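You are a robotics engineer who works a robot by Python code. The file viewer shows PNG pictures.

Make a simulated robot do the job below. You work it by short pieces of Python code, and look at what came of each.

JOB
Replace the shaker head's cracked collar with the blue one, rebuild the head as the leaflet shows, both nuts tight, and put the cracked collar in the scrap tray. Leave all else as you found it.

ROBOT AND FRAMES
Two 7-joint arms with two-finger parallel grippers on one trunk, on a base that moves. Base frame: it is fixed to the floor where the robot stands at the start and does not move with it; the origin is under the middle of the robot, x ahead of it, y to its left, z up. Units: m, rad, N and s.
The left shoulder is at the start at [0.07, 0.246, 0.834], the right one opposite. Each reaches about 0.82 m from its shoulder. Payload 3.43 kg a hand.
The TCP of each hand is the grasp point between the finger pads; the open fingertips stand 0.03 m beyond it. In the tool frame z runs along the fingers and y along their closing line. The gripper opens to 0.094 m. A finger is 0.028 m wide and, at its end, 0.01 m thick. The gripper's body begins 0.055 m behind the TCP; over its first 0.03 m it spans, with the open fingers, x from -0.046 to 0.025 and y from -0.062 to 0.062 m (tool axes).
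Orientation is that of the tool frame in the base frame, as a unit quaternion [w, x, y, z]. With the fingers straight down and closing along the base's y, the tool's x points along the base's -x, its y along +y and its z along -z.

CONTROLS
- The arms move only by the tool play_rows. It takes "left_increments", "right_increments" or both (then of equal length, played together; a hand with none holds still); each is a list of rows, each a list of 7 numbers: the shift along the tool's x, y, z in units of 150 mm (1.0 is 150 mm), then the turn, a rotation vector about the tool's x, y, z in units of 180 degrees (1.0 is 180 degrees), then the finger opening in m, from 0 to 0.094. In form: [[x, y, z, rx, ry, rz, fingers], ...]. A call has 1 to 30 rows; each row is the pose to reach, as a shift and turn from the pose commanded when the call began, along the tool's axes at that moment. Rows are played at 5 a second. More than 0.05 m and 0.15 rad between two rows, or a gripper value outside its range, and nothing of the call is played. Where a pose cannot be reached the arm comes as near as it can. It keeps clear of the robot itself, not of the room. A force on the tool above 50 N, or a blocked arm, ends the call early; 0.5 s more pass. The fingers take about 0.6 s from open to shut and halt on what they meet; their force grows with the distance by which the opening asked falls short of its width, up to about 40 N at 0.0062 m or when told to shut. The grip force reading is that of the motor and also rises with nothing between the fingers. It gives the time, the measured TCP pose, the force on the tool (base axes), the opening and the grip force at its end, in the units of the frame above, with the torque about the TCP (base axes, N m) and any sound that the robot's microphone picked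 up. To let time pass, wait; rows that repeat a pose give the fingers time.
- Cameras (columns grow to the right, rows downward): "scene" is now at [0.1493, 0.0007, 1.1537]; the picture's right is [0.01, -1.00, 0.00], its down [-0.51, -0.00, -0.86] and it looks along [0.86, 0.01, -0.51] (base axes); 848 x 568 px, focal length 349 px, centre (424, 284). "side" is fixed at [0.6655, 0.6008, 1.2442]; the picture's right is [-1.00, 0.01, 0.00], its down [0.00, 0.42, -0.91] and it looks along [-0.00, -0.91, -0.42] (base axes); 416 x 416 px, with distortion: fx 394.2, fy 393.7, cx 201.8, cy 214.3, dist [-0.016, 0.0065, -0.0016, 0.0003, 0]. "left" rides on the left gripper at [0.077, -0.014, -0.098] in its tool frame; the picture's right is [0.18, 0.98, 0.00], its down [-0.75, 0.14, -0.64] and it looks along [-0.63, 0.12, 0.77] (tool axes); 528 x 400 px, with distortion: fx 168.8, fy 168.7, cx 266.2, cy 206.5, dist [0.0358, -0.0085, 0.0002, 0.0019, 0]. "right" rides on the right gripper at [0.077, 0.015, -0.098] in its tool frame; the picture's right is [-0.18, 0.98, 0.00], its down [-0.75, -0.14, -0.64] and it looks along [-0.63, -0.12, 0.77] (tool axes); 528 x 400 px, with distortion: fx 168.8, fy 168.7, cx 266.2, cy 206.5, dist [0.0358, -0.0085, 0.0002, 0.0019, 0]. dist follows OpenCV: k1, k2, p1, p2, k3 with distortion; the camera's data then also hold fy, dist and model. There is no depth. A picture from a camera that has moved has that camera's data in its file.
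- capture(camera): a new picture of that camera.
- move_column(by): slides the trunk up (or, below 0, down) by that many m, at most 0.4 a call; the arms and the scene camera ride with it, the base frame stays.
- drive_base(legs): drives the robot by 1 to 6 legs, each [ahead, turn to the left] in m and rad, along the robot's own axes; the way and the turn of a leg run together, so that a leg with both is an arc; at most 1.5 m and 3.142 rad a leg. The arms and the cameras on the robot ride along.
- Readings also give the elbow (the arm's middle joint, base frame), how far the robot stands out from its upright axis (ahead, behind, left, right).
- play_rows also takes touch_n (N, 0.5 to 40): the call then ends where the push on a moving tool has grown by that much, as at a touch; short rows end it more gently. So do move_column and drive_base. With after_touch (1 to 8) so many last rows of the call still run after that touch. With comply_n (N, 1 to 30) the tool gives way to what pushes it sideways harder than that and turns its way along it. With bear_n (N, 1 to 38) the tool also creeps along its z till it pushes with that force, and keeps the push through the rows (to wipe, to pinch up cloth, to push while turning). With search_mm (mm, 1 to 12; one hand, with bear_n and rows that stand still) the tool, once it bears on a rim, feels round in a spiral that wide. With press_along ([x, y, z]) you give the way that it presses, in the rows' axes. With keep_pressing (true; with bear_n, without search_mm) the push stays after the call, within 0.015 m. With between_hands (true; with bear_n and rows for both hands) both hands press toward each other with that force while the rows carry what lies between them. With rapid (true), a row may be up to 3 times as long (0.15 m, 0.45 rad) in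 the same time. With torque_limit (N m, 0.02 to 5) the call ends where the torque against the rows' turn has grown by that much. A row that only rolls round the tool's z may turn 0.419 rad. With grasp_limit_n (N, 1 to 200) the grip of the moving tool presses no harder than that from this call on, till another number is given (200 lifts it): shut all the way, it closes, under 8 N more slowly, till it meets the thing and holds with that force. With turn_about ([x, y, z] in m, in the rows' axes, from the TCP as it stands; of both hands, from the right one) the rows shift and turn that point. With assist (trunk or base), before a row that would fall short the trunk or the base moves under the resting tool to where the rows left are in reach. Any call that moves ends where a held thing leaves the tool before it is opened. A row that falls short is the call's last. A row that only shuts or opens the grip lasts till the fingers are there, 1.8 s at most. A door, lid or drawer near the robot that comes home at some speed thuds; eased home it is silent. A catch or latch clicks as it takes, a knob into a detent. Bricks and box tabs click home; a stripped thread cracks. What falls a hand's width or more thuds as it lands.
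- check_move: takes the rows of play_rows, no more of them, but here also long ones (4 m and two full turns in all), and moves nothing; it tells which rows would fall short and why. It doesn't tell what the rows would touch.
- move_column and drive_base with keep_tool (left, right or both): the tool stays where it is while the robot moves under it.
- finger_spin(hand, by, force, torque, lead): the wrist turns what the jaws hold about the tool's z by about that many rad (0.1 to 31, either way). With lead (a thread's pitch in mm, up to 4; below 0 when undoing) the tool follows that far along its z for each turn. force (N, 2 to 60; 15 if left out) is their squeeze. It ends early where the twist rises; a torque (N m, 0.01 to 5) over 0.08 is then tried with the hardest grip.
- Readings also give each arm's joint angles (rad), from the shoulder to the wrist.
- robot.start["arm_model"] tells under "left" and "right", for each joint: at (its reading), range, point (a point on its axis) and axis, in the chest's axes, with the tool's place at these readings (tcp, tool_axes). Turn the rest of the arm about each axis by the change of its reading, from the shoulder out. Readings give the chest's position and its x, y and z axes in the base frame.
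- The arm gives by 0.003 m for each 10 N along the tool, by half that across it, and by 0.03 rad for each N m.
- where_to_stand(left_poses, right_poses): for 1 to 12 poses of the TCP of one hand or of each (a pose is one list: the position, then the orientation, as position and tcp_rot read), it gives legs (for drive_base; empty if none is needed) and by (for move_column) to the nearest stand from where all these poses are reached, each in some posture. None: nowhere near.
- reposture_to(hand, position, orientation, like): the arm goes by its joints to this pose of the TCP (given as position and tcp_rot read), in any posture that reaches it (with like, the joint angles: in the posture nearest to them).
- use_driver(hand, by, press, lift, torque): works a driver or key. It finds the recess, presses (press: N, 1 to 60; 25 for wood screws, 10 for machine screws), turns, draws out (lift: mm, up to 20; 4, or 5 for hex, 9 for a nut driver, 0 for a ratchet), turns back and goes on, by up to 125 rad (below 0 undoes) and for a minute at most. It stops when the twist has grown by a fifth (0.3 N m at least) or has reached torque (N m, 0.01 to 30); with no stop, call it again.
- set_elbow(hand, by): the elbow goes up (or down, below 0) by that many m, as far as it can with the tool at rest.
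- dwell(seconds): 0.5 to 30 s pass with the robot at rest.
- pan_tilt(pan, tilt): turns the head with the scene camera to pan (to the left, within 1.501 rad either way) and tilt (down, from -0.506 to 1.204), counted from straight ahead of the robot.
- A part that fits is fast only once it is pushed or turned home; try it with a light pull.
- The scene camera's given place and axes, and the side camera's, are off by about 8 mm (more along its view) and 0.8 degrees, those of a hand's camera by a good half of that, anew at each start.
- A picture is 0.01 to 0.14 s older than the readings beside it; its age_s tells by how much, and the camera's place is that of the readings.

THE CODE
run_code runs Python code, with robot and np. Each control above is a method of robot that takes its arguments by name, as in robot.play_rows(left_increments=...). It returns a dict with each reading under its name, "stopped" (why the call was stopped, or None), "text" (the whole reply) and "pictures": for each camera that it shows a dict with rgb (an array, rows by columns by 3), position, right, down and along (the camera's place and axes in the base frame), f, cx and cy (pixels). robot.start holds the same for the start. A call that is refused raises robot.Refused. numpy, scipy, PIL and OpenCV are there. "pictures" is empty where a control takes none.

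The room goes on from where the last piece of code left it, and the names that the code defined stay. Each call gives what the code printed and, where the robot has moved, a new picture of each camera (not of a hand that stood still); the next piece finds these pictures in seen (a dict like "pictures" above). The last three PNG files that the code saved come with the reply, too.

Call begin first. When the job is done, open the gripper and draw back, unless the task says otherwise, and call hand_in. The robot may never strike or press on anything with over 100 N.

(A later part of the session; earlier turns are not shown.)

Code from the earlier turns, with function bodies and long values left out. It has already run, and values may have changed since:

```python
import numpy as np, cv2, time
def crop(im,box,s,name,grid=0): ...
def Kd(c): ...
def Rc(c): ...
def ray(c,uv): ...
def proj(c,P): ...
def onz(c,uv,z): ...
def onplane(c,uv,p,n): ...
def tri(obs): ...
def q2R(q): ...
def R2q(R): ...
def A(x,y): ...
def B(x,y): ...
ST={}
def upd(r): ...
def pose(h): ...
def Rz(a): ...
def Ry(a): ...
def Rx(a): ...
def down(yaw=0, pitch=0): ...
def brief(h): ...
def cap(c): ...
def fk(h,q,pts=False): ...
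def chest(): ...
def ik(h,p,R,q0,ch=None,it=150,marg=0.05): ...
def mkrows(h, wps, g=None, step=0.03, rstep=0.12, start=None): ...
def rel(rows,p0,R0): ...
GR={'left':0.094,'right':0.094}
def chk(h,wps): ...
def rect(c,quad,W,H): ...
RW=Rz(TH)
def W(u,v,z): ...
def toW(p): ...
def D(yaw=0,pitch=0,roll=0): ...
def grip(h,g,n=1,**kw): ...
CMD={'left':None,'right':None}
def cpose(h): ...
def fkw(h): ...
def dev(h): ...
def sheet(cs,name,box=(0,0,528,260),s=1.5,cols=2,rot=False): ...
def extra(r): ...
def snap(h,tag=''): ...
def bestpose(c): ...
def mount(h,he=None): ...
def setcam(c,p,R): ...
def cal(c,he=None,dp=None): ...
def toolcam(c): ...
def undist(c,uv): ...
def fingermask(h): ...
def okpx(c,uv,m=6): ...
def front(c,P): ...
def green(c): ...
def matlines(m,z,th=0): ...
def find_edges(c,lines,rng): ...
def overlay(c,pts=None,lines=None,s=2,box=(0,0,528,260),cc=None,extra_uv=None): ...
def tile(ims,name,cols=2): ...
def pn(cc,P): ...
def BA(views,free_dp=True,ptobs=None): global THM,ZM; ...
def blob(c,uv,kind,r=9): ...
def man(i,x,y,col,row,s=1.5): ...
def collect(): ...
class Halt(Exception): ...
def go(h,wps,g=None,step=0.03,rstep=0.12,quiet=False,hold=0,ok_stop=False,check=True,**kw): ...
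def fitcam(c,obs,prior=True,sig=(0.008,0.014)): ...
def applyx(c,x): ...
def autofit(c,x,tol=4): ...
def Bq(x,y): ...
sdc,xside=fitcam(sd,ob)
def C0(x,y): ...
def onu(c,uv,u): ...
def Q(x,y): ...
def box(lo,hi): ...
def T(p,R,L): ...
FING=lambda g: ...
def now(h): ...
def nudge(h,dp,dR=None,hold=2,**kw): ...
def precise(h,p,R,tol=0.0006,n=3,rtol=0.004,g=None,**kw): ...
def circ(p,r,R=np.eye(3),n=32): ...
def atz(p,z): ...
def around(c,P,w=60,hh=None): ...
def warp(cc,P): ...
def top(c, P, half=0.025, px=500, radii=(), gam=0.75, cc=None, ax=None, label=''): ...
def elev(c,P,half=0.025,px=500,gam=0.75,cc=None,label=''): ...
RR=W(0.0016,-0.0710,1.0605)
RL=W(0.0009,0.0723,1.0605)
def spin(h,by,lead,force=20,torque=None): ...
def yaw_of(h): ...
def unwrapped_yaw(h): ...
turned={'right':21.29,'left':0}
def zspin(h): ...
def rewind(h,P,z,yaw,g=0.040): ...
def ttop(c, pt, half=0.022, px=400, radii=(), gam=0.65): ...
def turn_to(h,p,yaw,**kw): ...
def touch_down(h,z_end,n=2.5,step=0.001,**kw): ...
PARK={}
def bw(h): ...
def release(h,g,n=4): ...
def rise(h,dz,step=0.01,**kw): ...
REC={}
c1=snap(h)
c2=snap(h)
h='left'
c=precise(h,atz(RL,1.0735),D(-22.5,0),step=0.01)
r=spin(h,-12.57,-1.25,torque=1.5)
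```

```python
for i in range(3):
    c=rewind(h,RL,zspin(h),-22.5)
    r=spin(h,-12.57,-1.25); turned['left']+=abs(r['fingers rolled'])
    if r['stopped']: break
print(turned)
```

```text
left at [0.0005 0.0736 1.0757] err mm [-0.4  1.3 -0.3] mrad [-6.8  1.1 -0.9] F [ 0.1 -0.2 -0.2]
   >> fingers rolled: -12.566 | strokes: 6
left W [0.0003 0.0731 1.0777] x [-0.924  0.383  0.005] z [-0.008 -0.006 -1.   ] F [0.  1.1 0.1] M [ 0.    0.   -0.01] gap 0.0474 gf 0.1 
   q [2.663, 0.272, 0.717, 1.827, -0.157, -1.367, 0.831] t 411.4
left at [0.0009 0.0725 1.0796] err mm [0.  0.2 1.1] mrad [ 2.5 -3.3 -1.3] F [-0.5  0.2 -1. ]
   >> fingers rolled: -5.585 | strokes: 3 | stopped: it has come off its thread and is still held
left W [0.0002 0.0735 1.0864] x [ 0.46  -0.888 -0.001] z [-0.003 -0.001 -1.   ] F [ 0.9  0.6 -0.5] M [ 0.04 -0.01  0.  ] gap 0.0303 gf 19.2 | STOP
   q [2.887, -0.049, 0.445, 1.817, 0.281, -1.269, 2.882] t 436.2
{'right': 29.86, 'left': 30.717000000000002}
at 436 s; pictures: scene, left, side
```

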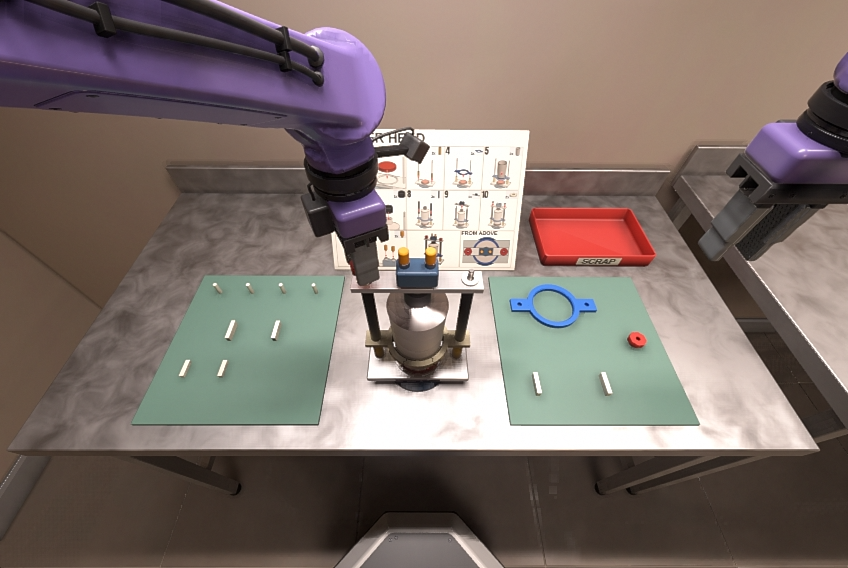

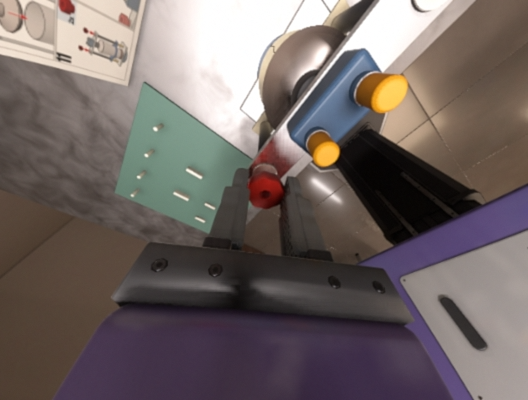

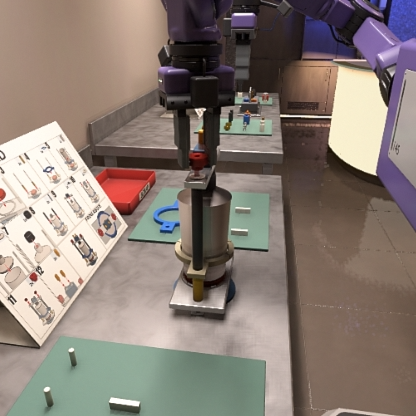

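```python
c=snap(h); c['bp']=bestpose(c); NUTL_OFF=c; print(toW(c['bp'][0]))
y0=unwrapped_yaw(h); print(y0)
go(h,(atz(RL,1.093),D(y0)),g=0.0,step=0.003,grasp_limit_n=20,touch_n=8)
go(h,(atz(RL,1.135),D(y0)),g=0.0,step=0.005,touch_n=8)
c=snap(h); ims=[ttop(c,(0,0,0.013),radii=(0.004,0.015))]
go(h,(atz(RL,1.16),None),quiet=True)
turn_to(h,W(0.02,0.28,1.16),0)
PARK['nutL']=W(0.10,0.465,0.79)
go(h,[(atz(PARK['nutL'],1.0),D(0)),(atz(PARK['nutL'],0.86),D(0))],quiet=True)
c=precise(h,atz(PARK['nutL'],0.833),D(0),step=0.01)
r=touch_down(h,0.817)
assert r['stopped']
c=snap(h); REC['nutL']=bestpose(c); print(toW(REC['nutL'][0]))
release(h,0.044); c1=snap(h)
rise(h,0.05); c2=snap(h)
tile(ims+[top(v,atz(PARK['nutL'],0.811),0.025,400,(0.004,0.015)) for v in(c1,c2)],'a.png',3)
```

```text
[-0.0006  0.0732  1.0865]
117.37891383292947
left W [0.0019 0.0722 1.0936] x [ 0.459 -0.888  0.   ] z [-0.003 -0.001 -1.   ] F [ 0.3  0.4 -0.2] M [ 0.04 -0.   -0.01] gap 0.0303 gf 19.3 
    meas-cmd mm [ 1.1 -1.2  0.9] mrad [-0.9  2.7  0. ]  fk-cmd [1.2 0.7 0.7] q [ 2.89 -0.05  0.44  1.8   0.29 -1.29  2.89] elb [-0.27  0.21  1.41] chest z 1.1371
left W [0.0011 0.0722 1.1358] x [ 0.46  -0.888 -0.001] z [-0.003 -0.001 -1.   ] F [ 1.   0.5 -0.4] M [0.01 0.01 0.04] gap 0.0303 gf 19.2 
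    meas-cmd mm [ 0.3 -1.1  0.6] mrad [-0.9  2.7  0. ]  fk-cmd [0.5 0.6 1.5] q [ 2.94 -0.04  0.45  1.73  0.36 -1.44  2.93] elb [-0.29  0.22  1.41] chest z 1.1371
left at [0.0993 0.4663 0.833 ] err mm [-0.7  1.3 -0. ] mrad [ 2.8 -0.2  2.5] F [-0.6 -0.5  0.3]
   >> stopped in row 13 (left hand): the force on the tool changed by as much as was asked; the commanded pose now lies on the row's line, as far along as the tool got
left W [0.0998 0.4642 0.8236] x [-1.    -0.002  0.001] z [-0.001  0.002 -1.   ] F [ 0.4 -0.5  0.3] M [ 0.02  0.   -0.04] gap 0.0303 gf 19.5 | STOP
[0.0998 0.4643 0.8237]
left W [0.0995 0.4646 0.8233] x [-1.     0.002  0.001] z [-0.001  0.002 -1.   ] F [-0.5  1.3  0.9] M [ 0.01 -0.02 -0.01] gap 0.0442 gf 0.0
at 456 s; pictures: scene, left, side, a.png
```

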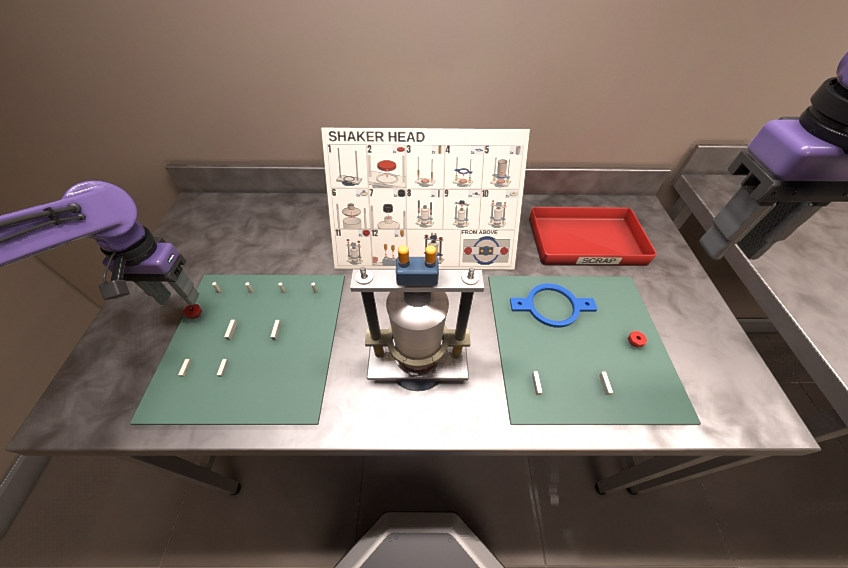

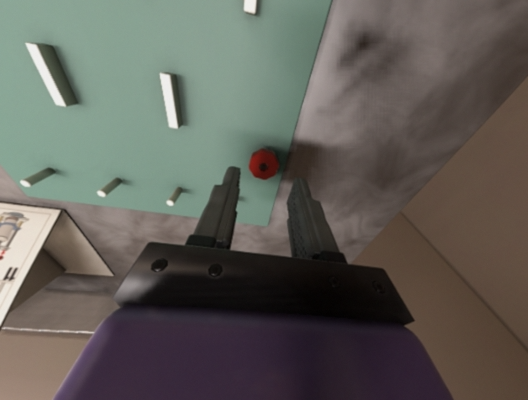

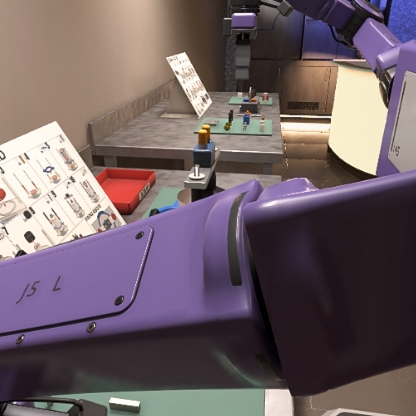

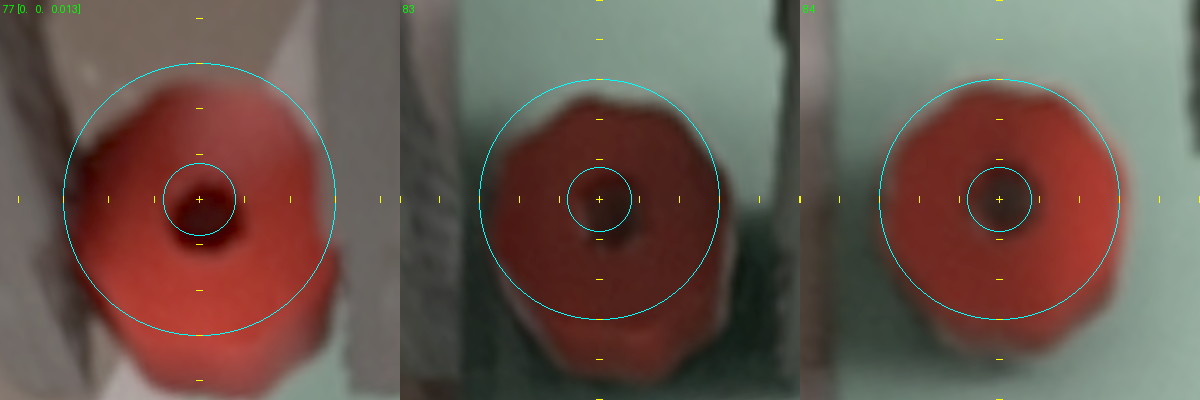

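```python
PARK['washL']=W(0.11,0.33,0.79)
go(h,[(W(0.1,0.44,1.0),D(0)),(W(0.03,0.25,1.16),D(0)),(atz(RL,1.16),D(0))],g=0.032,quiet=True); cA=snap(h)
c=precise(h,atz(RL,1.10),D(0))
cS=snap('side'); cS=setcam(cS,sdc['position'],Rc(sdc))
tile([top(c,atz(RL,1.038),0.022,500,(0.004,0.012)),top(cA,atz(RL,1.038),0.022,500,(0.004,0.012)),top(c,atz(RR,1.038),0.022,500,(0.004,0.012)),elev(c,atz(RR,1.045),0.022,500),elev(cS,atz(RL,1.045),0.022,500,cc=cS),elev(c,atz(RL,1.045),0.022,500)],'a.png',3)
```

```text
left at [0.0011 0.0728 1.1006] err mm [0.2 0.5 0.6] mrad [ 6.7 -5.7 -1.7] F [-0.3  0.  -0.2]
at 464 s; pictures: scene, left, side, a.png
```

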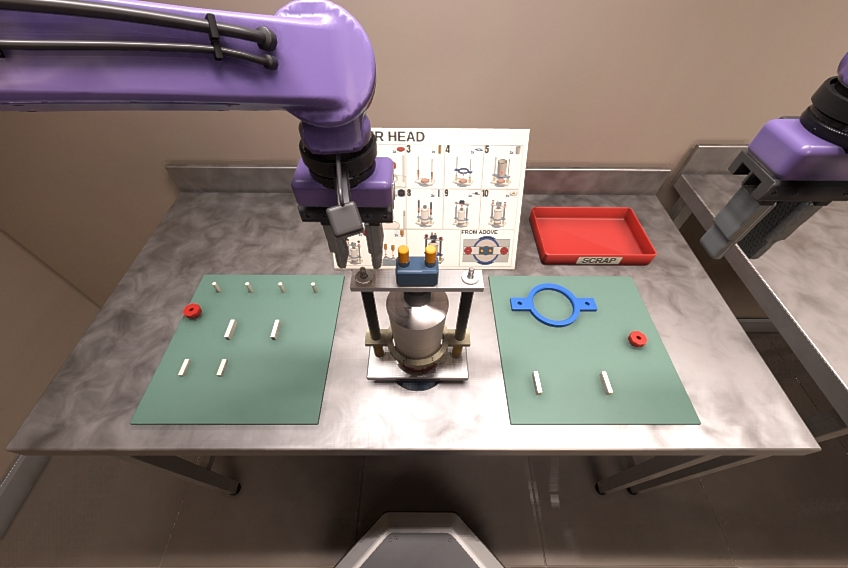

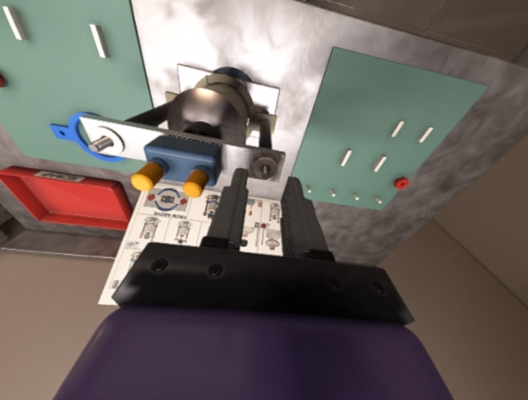

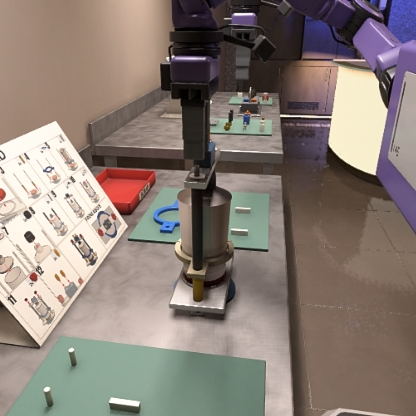

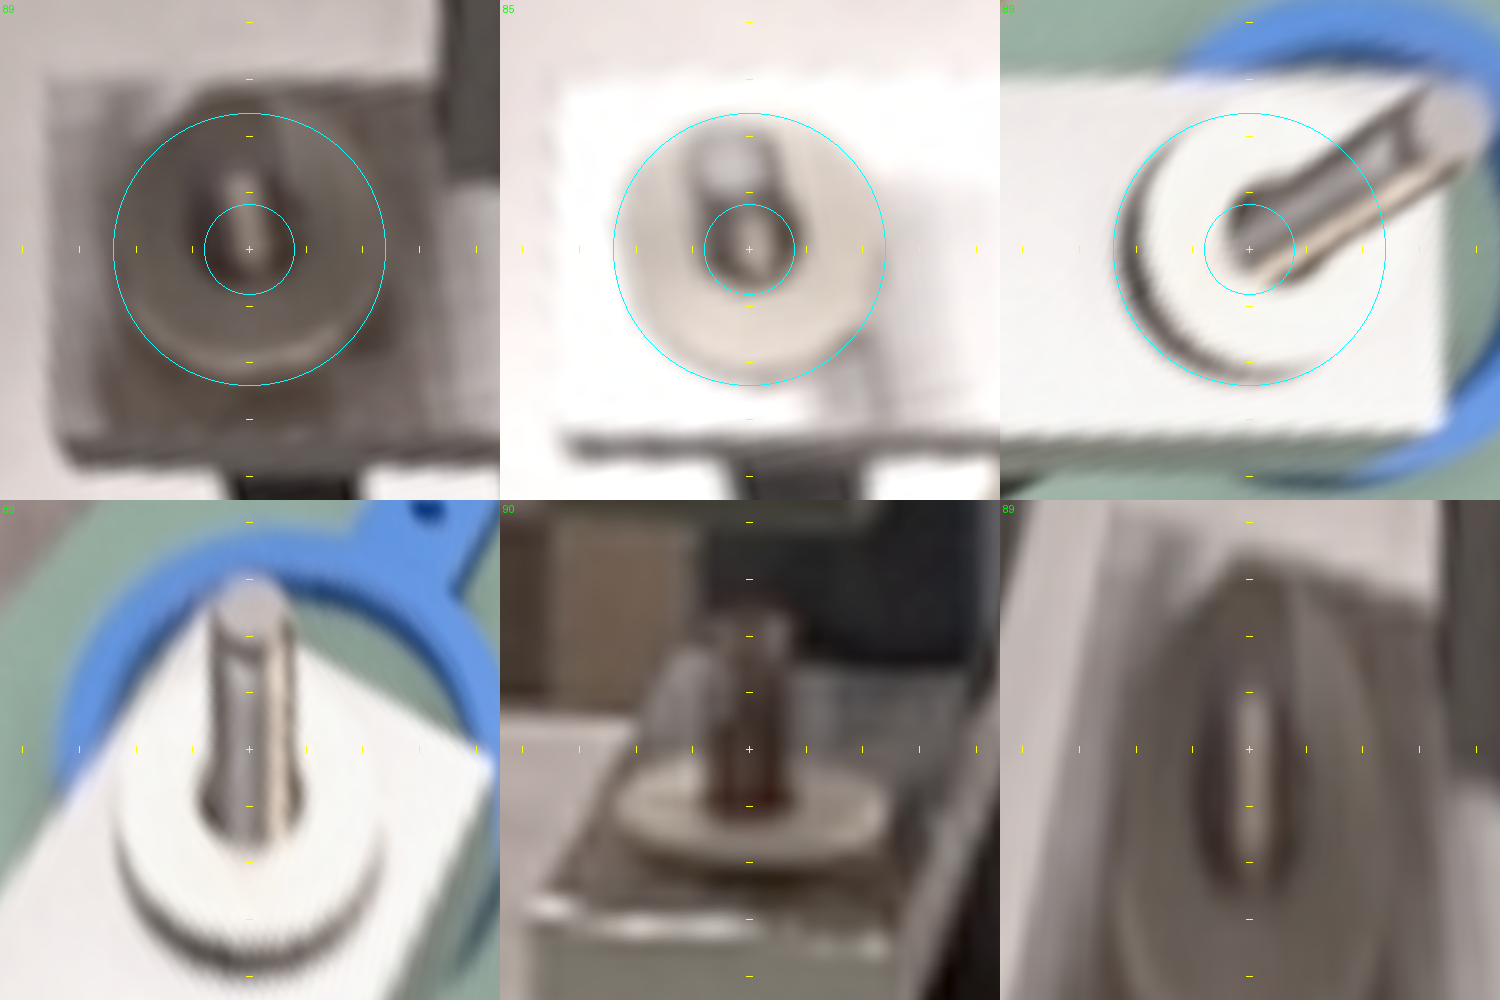

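```python
c=precise(h,atz(RL,1.072),D(0),step=0.01)
r=touch_down(h,1.060,n=2.0,step=0.0007); c=snap(h); print(toW(bestpose(c)[0]))
assert r['stopped']
grip(h,0.0,n=2,grasp_limit_n=12)
c1=snap(h); REC['washL_on']=bestpose(c1); print(toW(REC['washL_on'][0]))
rise(h,0.008,step=0.002,touch_n=4); bw(h)
c2=snap(h); cS=snap('side'); cS=setcam(cS,sdc['position'],Rc(sdc))
tile([ttop(c1,(0,0,0.026),radii=(0.0047,0.012),px=500),ttop(c2,(0,0,0.026),radii=(0.0047,0.012),px=500),elev(cS,atz(RL,1.045),0.03,500,cc=cS)],'a.png',3)
```

```text
left at [0.0016 0.0725 1.0709] err mm [ 0.7  0.2 -1.1] mrad [-2.2  3.5 -1.3] F [-0.1  0.2 -0.6]
   >> stopped in row 13 (left hand): the force on the tool changed by as much as was asked; the commanded pose now lies on the row's line, as far along as the tool got
left W [0.0018 0.0721 1.0648] x [-1.     0.001  0.003] z [-0.003 -0.    -1.   ] F [0.4 0.8 2. ] M [ 0.02 -0.01 -0.02] gap 0.0325 gf 0.8 | STOP
[0.0015 0.0721 1.0644]
left W [0.002  0.0718 1.0647] x [-1.     0.001  0.003] z [-0.003 -0.    -1.   ] F [-0.5 -0.5 -0.5] M [-0.02 -0.01 -0.02] gap 0.0232 gf 9.9 
[0.0017 0.0718 1.0643]
left W [0.0033 0.0724 1.0723] x [-1.     0.001  0.005] z [-0.005 -0.    -1.   ] F [-2.3  1.4 -0.3] M [0.02 0.06 0.  ] gap 0.0232 gf 9.6
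at 473 s; pictures: scene, left, side, a.png
```

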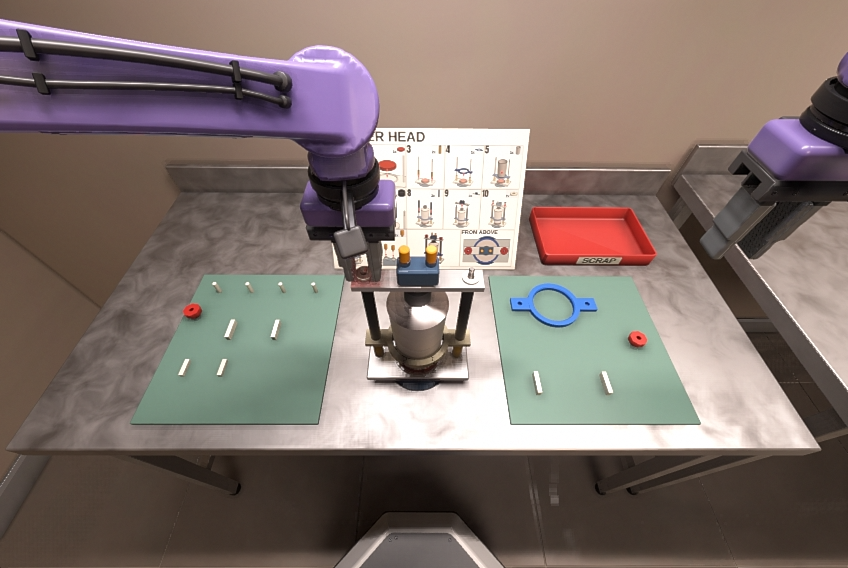

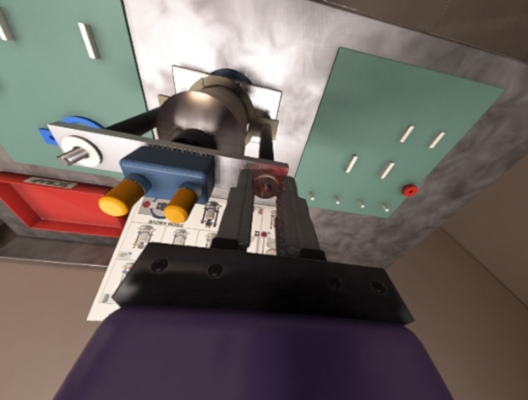

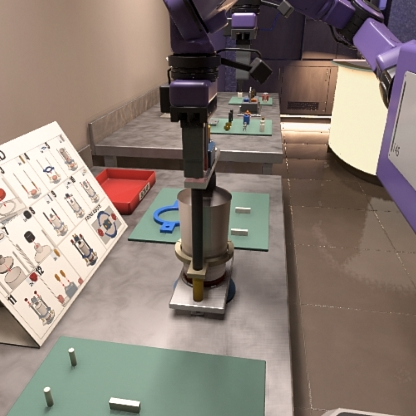

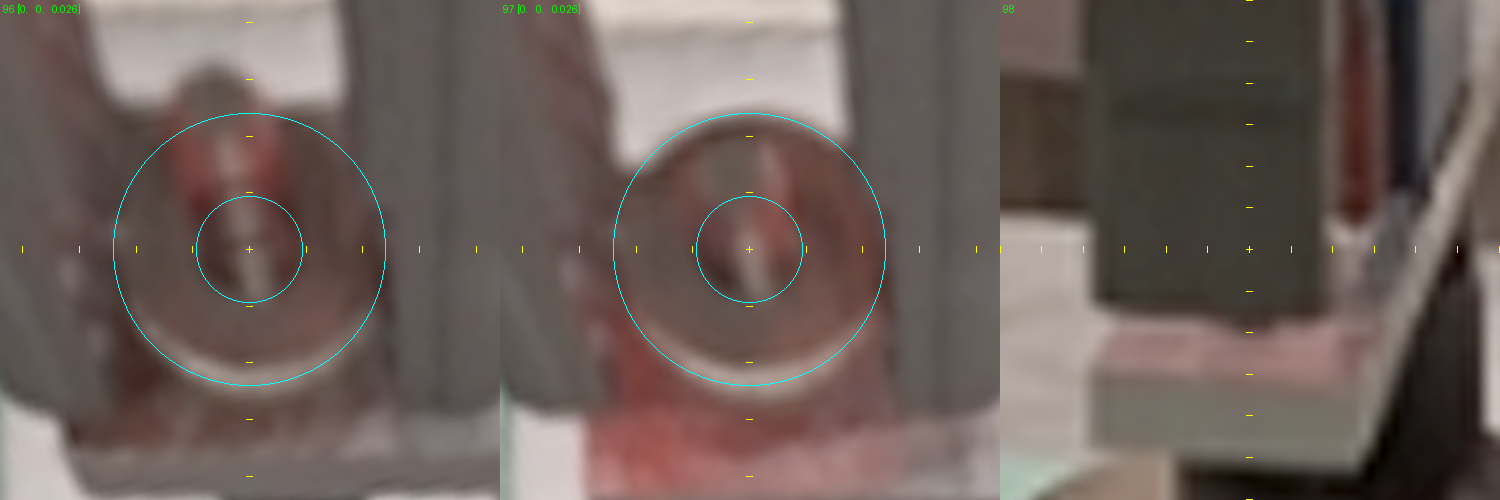

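```python
nudge(h,RW@np.array([-0.0013,0.0003,0.002])); bw(h)
rise(h,0.016,step=0.002,touch_n=4); bw(h)
rise(h,0.06); c=snap(h); ims=[ttop(c,(0,0,0.026),radii=(0.0047,0.012),px=500)]
PARK['washL']=W(-0.085,0.44,0.79)
go(h,[(W(0,0.25,1.15),D(0)),(atz(PARK['washL'],1.0),D(0)),(atz(PARK['washL'],0.86),D(0))],quiet=True,step=0.025)
c=precise(h,atz(PARK['washL'],0.826),D(0),step=0.01)
ims.append(ttop(c,(0,0,0.026),radii=(0.0047,0.012),px=500))
r=touch_down(h,0.813,n=2.0,step=0.0007)
assert r['stopped']
c=snap(h); REC['washL']=bestpose(c); print(toW(REC['washL'][0]))
release(h,0.032); 
rise(h,0.03,step=0.005); c2=snap(h)
tile(ims+[top(c2,atz(PARK['washL'],0.793),0.022,500,(0.0047,0.012))],'a.png',3)
```

```text
left W [0.0019 0.0715 1.0745] x [-1.     0.001  0.004] z [-0.004 -0.001 -1.   ] F [-0.3  0.4 -0.2] M [-0.05  0.   -0.02] gap 0.0232 gf 10.0 
left W [0.0001 0.0719 1.0911] x [-1.    -0.     0.004] z [-0.004 -0.001 -1.   ] F [0.5 0.2 0.1] M [-0.01  0.02 -0.01] gap 0.0232 gf 10.4 
left at [-0.0838  0.4407  0.8272] err mm [1.2 0.7 1.2] mrad [-2.   4.6 -2.2] F [-1.1 -0.5  0. ]
   >> stopped in row 17 (left hand): the force on the tool changed by as much as was asked; the commanded pose now lies on the row's line, as far along as the tool got
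left W [-0.0835  0.4402  0.8182] x [-1.    -0.008 -0.002] z [ 0.002  0.006 -1.   ] F [0.8 0.4 1.2] M [-0.04 -0.02 -0.02] gap 0.0232 gf 10.1 | STOP
[-0.0837  0.44    0.8179]
left W [-0.0835  0.4405  0.8181] x [-1.    -0.008 -0.002] z [ 0.002  0.006 -1.   ] F [-0.1  1.1  0.3] M [-0.01  0.03  0.02] gap 0.0324 gf 0.0
at 493 s; pictures: scene, left, side, a.png
```

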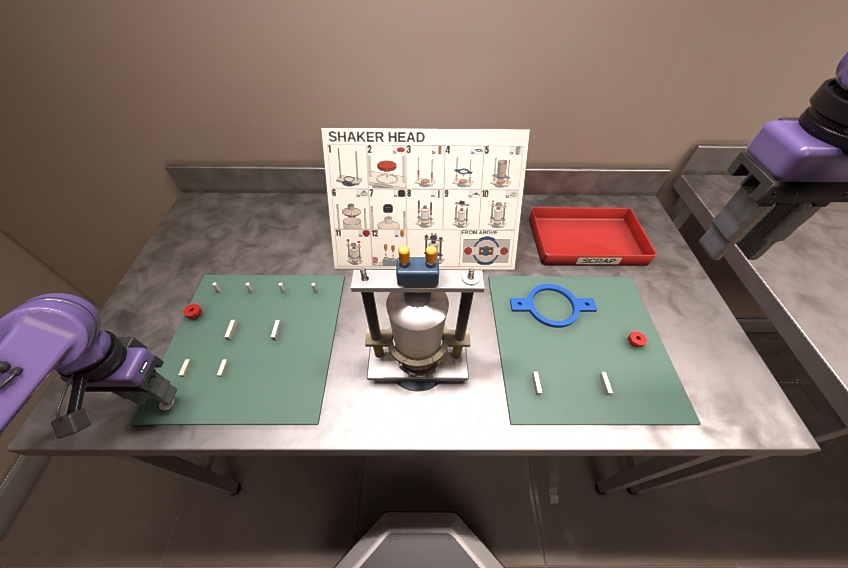

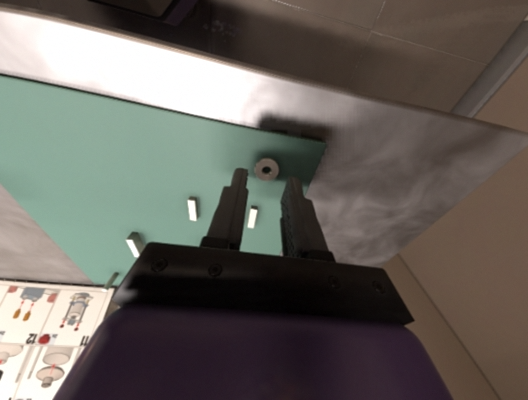

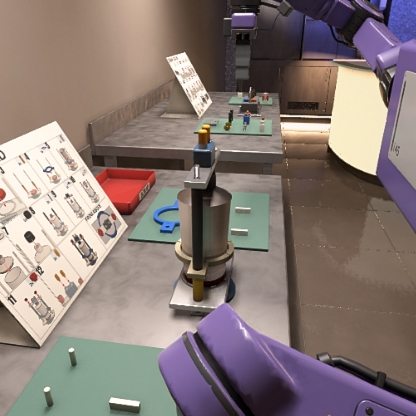

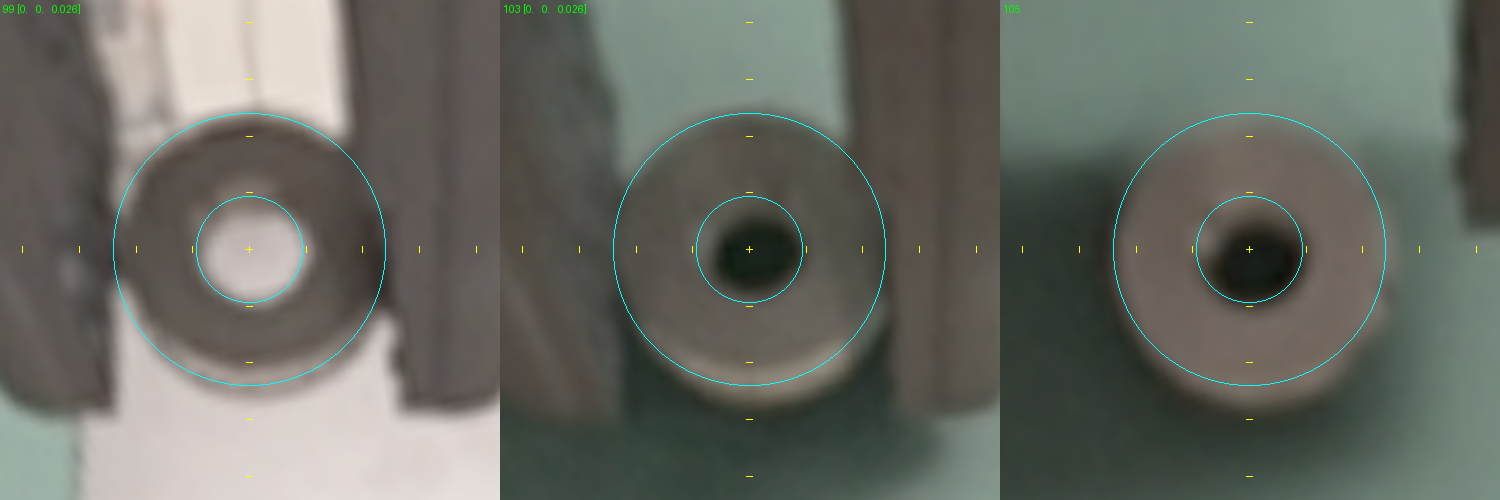

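```python
go('left',[(W(-0.06,0.42,1.0),D(0)),(W(0.0,0.32,1.18),D(0))],quiet=True)
h='right'
go(h,[(atz(RR,1.16),D(0))],g=0.032,quiet=True)
go(h,[(atz(RR,1.10),D(0))],quiet=True)
c=precise(h,atz(RR,1.072),D(0),step=0.01)
ims=[top(c,atz(RR,1.040),0.022,500,(0.004,0.012))]
r=touch_down(h,1.060,n=2.0,step=0.0007); c=snap(h); print(toW(bestpose(c)[0]))
assert r['stopped']
grip(h,0.0,n=2,grasp_limit_n=12)
assert 0.021<ST[h+'_finger_gap']<0.025
c1=snap(h); REC['washR_on']=bestpose(c1); print(toW(REC['washR_on'][0]))
rise(h,0.008,step=0.002,touch_n=4); bw(h)
c2=snap(h)
tile(ims+[ttop(c1,(0,0,0.026),radii=(0.0047,0.012),px=500),ttop(c2,(0,0,0.026),radii=(0.0047,0.012),px=500)],'a.png',3)
```

```text
right at [ 0.0011 -0.0715  1.0712] err mm [-0.5 -0.5 -0.8] mrad [-0.8  1.8 -5.4] F [-0.3  0.9 -0.1]
   >> stopped in row 14 (right hand): the force on the tool changed by as much as was asked; the commanded pose now lies on the row's line, as far along as the tool got
right W [ 0.0017 -0.0716  1.0656] x [-1.     0.005 -0.001] z [ 0.001  0.001 -1.   ] F [0.4 0.6 0.9] M [0.   0.   0.01] gap 0.0316 gf 0.0 | STOP
[ 0.0015 -0.0714  1.0654]
right W [ 0.0013 -0.0715  1.0655] x [-1.     0.005 -0.001] z [ 0.001 -0.    -1.   ] F [-0.5  0.  -0.4] M [-0.    0.02  0.02] gap 0.0234 gf 10.7 
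[ 0.0015 -0.0714  1.0655]
right W [ 0.0016 -0.0719  1.0724] x [-1.     0.004  0.001] z [-0.001 -0.    -1.   ] F [-0.3 -0.   0.3] M [-0.01 -0.02  0.01] gap 0.0234 gf 10.9
at 510 s; pictures: scene, right, left, side, a.png
```

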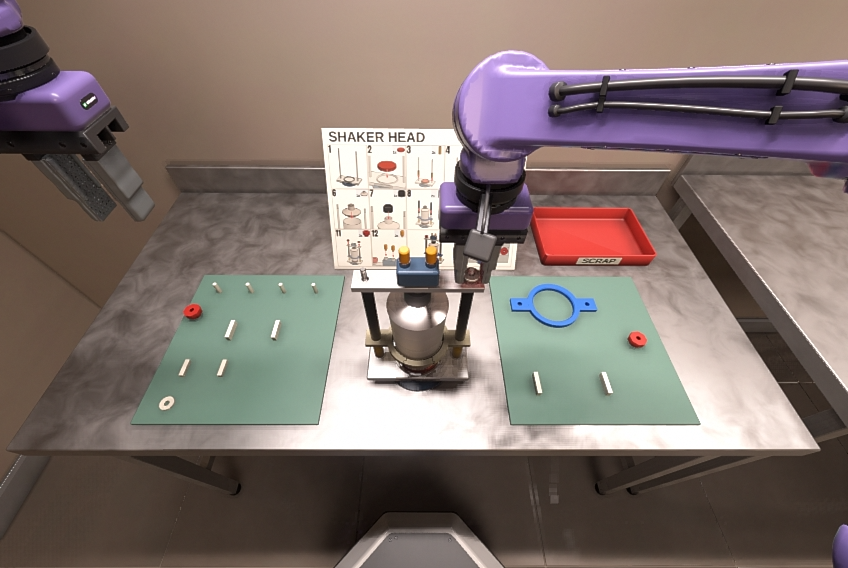

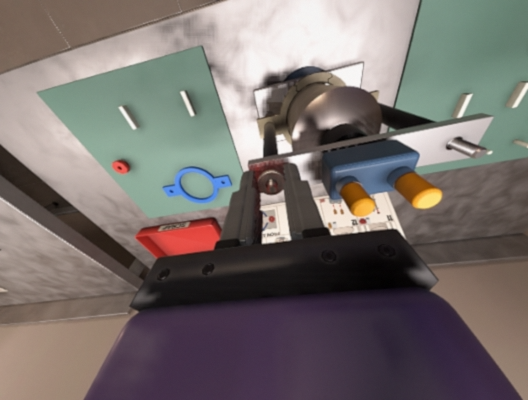

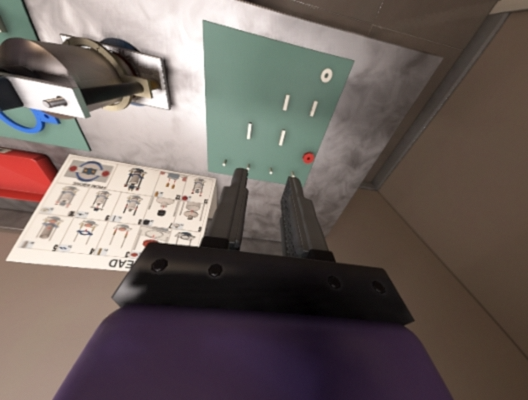

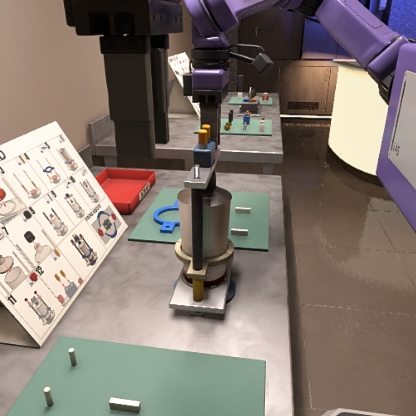

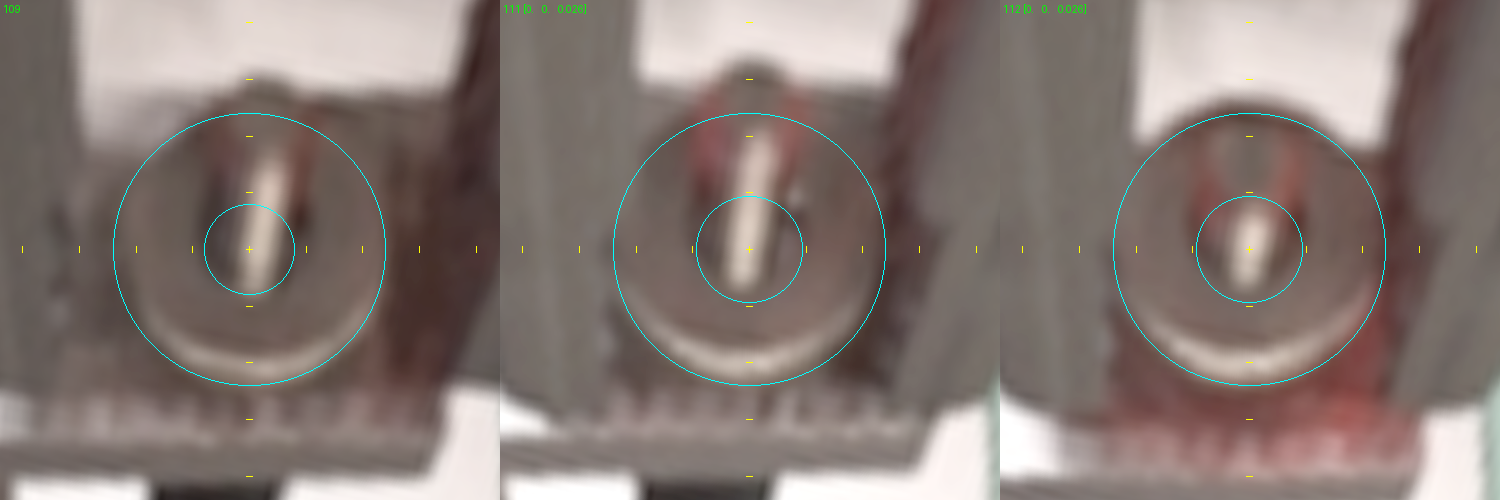

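```python
rise(h,0.018,step=0.002,touch_n=4); bw(h)
rise(h,0.06); c=snap(h); ims=[ttop(c,(0,0,0.026),radii=(0.0047,0.012),px=500)]
go(h,[(W(0,-0.25,1.15),D(0)),(atz(PARK['washR'],1.0),D(0)),(atz(PARK['washR'],0.86),D(0))],quiet=True,step=0.025)
c=precise(h,atz(PARK['washR'],0.826),D(0),step=0.01)
ims.append(ttop(c,(0,0,0.026),radii=(0.0047,0.012),px=500))
r=touch_down(h,0.813,n=2.0,step=0.0007)
assert r['stopped']
c=snap(h); REC['washR']=bestpose(c); print(toW(REC['washR'][0]))
release(h,0.032); 
rise(h,0.03,step=0.005); c2=snap(h)
tile(ims+[top(c2,atz(PARK['washR'],0.793),0.022,500,(0.0047,0.012))],'a.png',3)
go('right',[(W(-0.03,-0.40,1.0),D(0)),(W(-0.03,-0.32,1.18),D(0))],quiet=True)
```

```text
right W [ 0.0015 -0.0716  1.0904] x [-1.     0.005 -0.001] z [ 0.001 -0.    -1.   ] F [ 1.  -0.4  0.2] M [0.02 0.02 0.03] gap 0.0234 gf 11.1 
right at [-0.029  -0.4312  0.8268] err mm [ 1.  -1.2  0.8] mrad [4.  0.5 3.8] F [ 0.2  0.2 -0.4]
   >> stopped in row 16 (right hand): the force on the tool changed by as much as was asked; the commanded pose now lies on the row's line, as far along as the tool got
right W [-0.0296 -0.4293  0.8175] x [-1.    -0.004 -0.001] z [ 0.001  0.002 -1.   ] F [-1.   0.2  0. ] M [ 0.    0.04 -0.02] gap 0.0234 gf 11.5 | STOP
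[-0.0299 -0.4294  0.8178]
right W [-0.0295 -0.4293  0.8175] x [-1.    -0.004 -0.001] z [ 0.001  0.002 -1.   ] F [-0.  -0.4  0.5] M [ 0.01  0.02 -0.01] gap 0.0322 gf 0.0
at 532 s; pictures: scene, right, side, a.png
```

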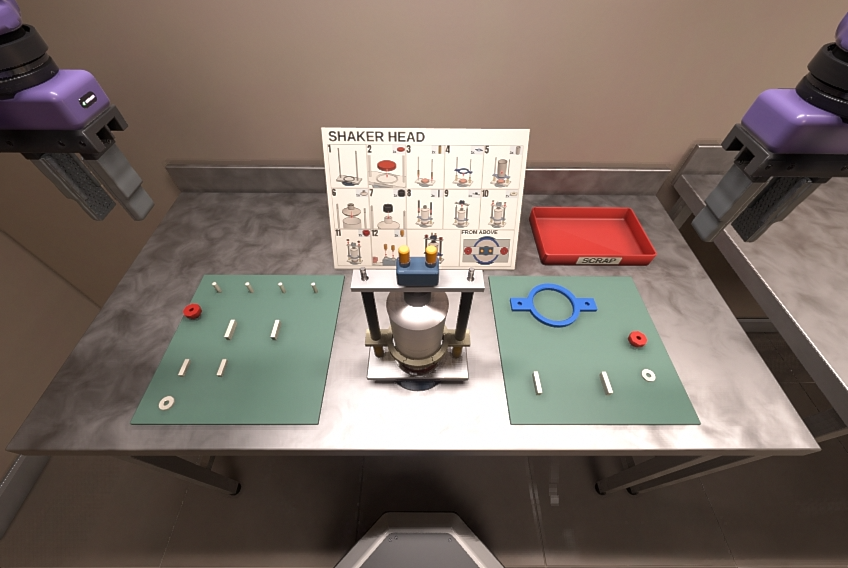

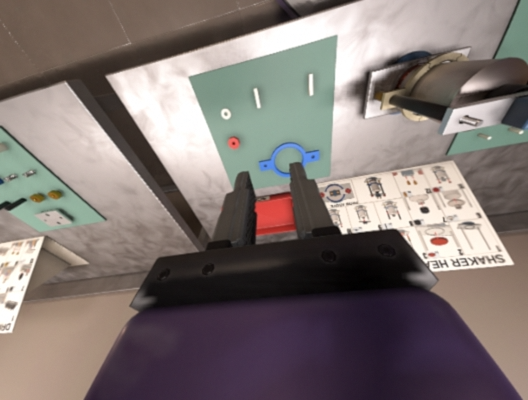

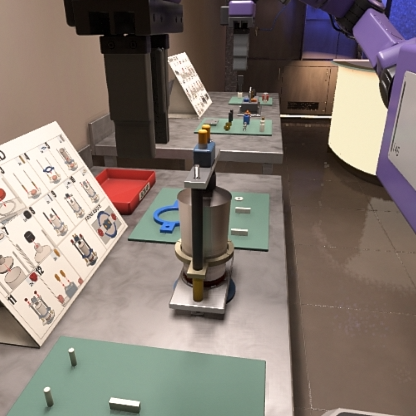

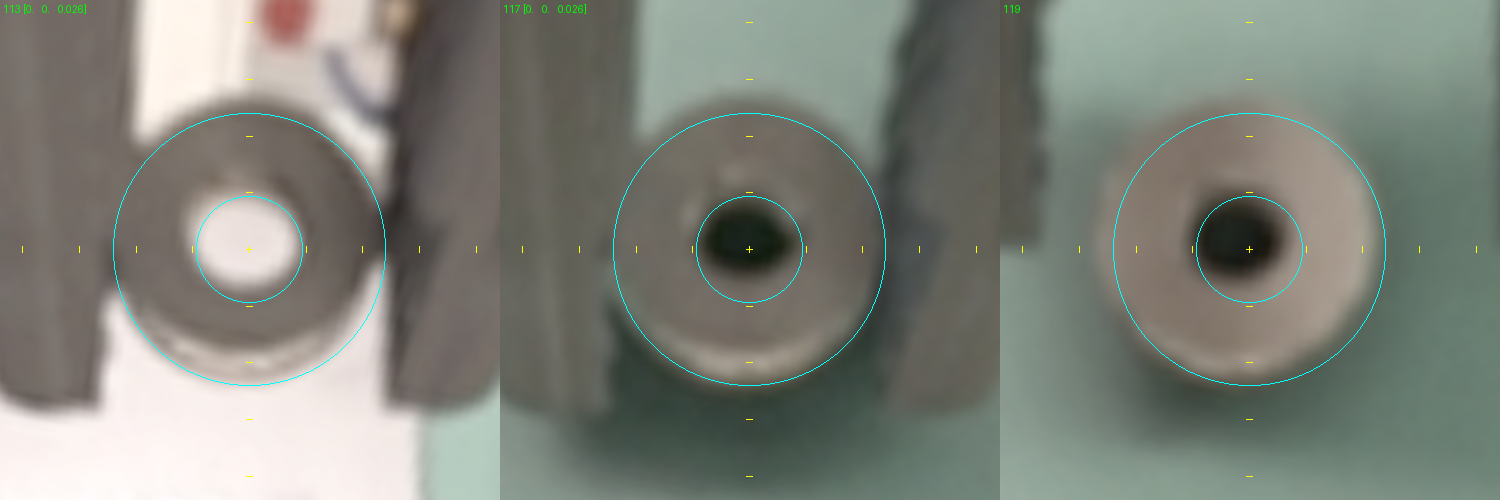

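```python
h='left'; CEN=(RL+RR)/2; YW=0.25
go(h,[(W(0.0,0.12,1.19),D(YW)),(atz(CEN,1.17),D(YW))],g=0.068,quiet=True,hold=2); cA=snap(h)
c=precise(h,atz(CEN,1.125),D(YW)); cB=c
ims=[top(v,atz(P,1.0575),0.015,380,(0.004,)) for P in(RL,RR) for v in(cA,cB)]
ims+=[top(v,atz(CEN,z),0.04,380) for z in(1.066,1.094) for v in(cA,cB)]
tile(ims,'a.png',4)
```

```text
left at [0.002  0.0016 1.1256] err mm [0.8 0.9 0.6] mrad [-0.6  4.5  5.1] F [-0.7  0.4 -0.9]
at 539 s; pictures: scene, left, side, a.png
```

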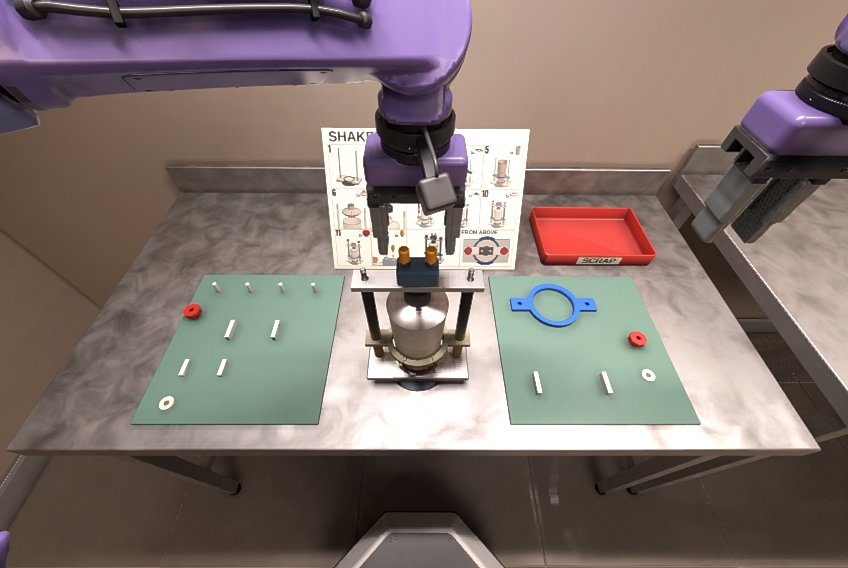

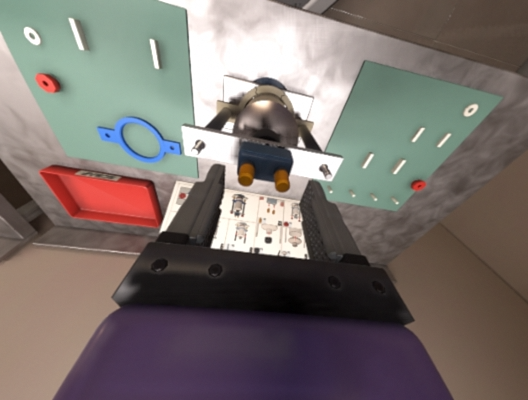

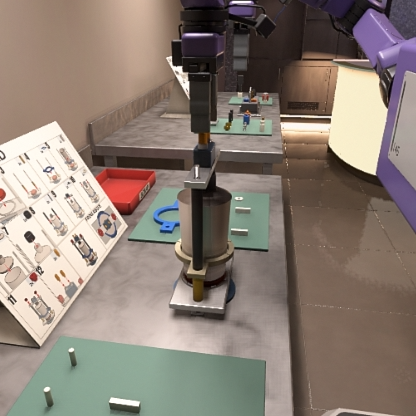

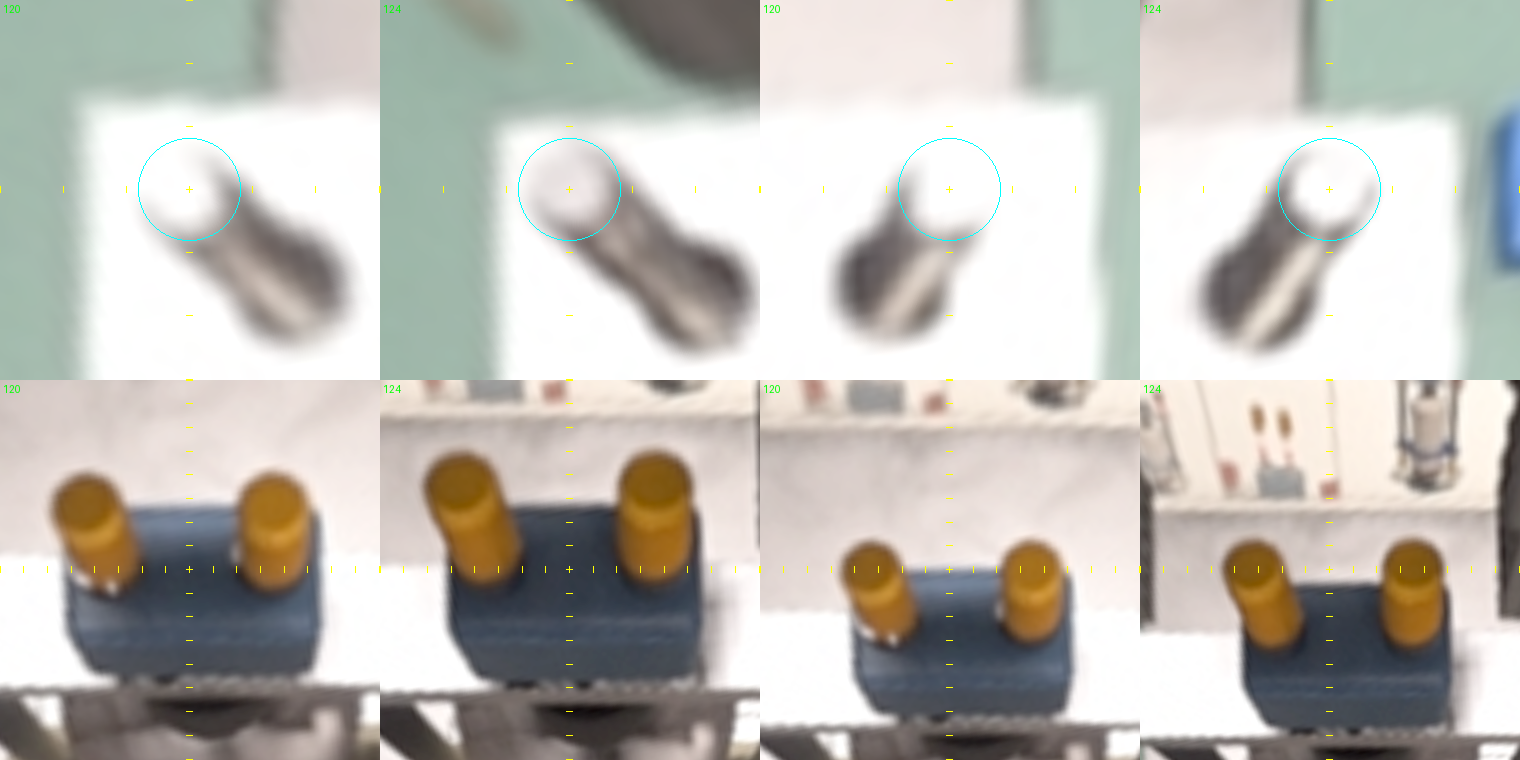

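```python
def meanF(h,t=1.0):
    r=upd(robot.dwell(seconds=t)); return RW.T@np.array(r[h+'_mean force'])
go(h,(atz(CEN,1.085),D(YW)),step=0.008,touch_n=5,quiet=True)
c=precise(h,atz(CEN,1.070)+RW@[0,-0.0004,0],D(YW),step=0.005)
grip(h,0.0,n=2,grasp_limit_n=35)
print(meanF(h))
cG=snap(h); REC['bridge_on']=bestpose(cG); print(toW(REC['bridge_on'][0]))
rise(h,0.004,step=0.001,touch_n=12,hold=2); bw(h); print(meanF(h))
rise(h,0.010,step=0.0015,touch_n=8,hold=2); bw(h); print(meanF(h))
cG2=snap(h); REC['bridge_up']=bestpose(cG2); print(toW(REC['bridge_up'][0]))
```

```text
left at [0.0012 0.0004 1.0695] err mm [-0.1  0.1 -0.5] mrad [-0.5  3.7 -5.6] F [ 0.1 -0.6  0.4]
left W [0.0007 0.0004 1.0696] x [-1.    -0.006 -0.004] z [ 0.004 -0.003 -1.   ] F [ 0.  -0.3  1.1] M [-0.04  0.   -0.02] gap 0.0559 gf 32.1 
[-0.2034  0.4326  0.42  ]
[0.0008 0.0003 1.0696]
left W [0.002  0.0012 1.0728] x [-1.    -0.005 -0.004] z [ 0.004 -0.001 -1.   ] F [-0.5 -0.2 -3.6] M [-0.01  0.01 -0.01] gap 0.0559 gf 32.6 
[-0.2745  0.0661 -3.16  ]
left W [0.0012 0.0007 1.0834] x [-1.    -0.005 -0.003] z [ 0.003 -0.001 -1.   ] F [-0.6  0.7 -3.4] M [-0.02 -0.   -0.01] gap 0.0559 gf 32.0 
[-0.0066 -0.0214 -2.62  ]
[0.0009 0.0006 1.0832]
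at 552 s; pictures: scene, left, side
```

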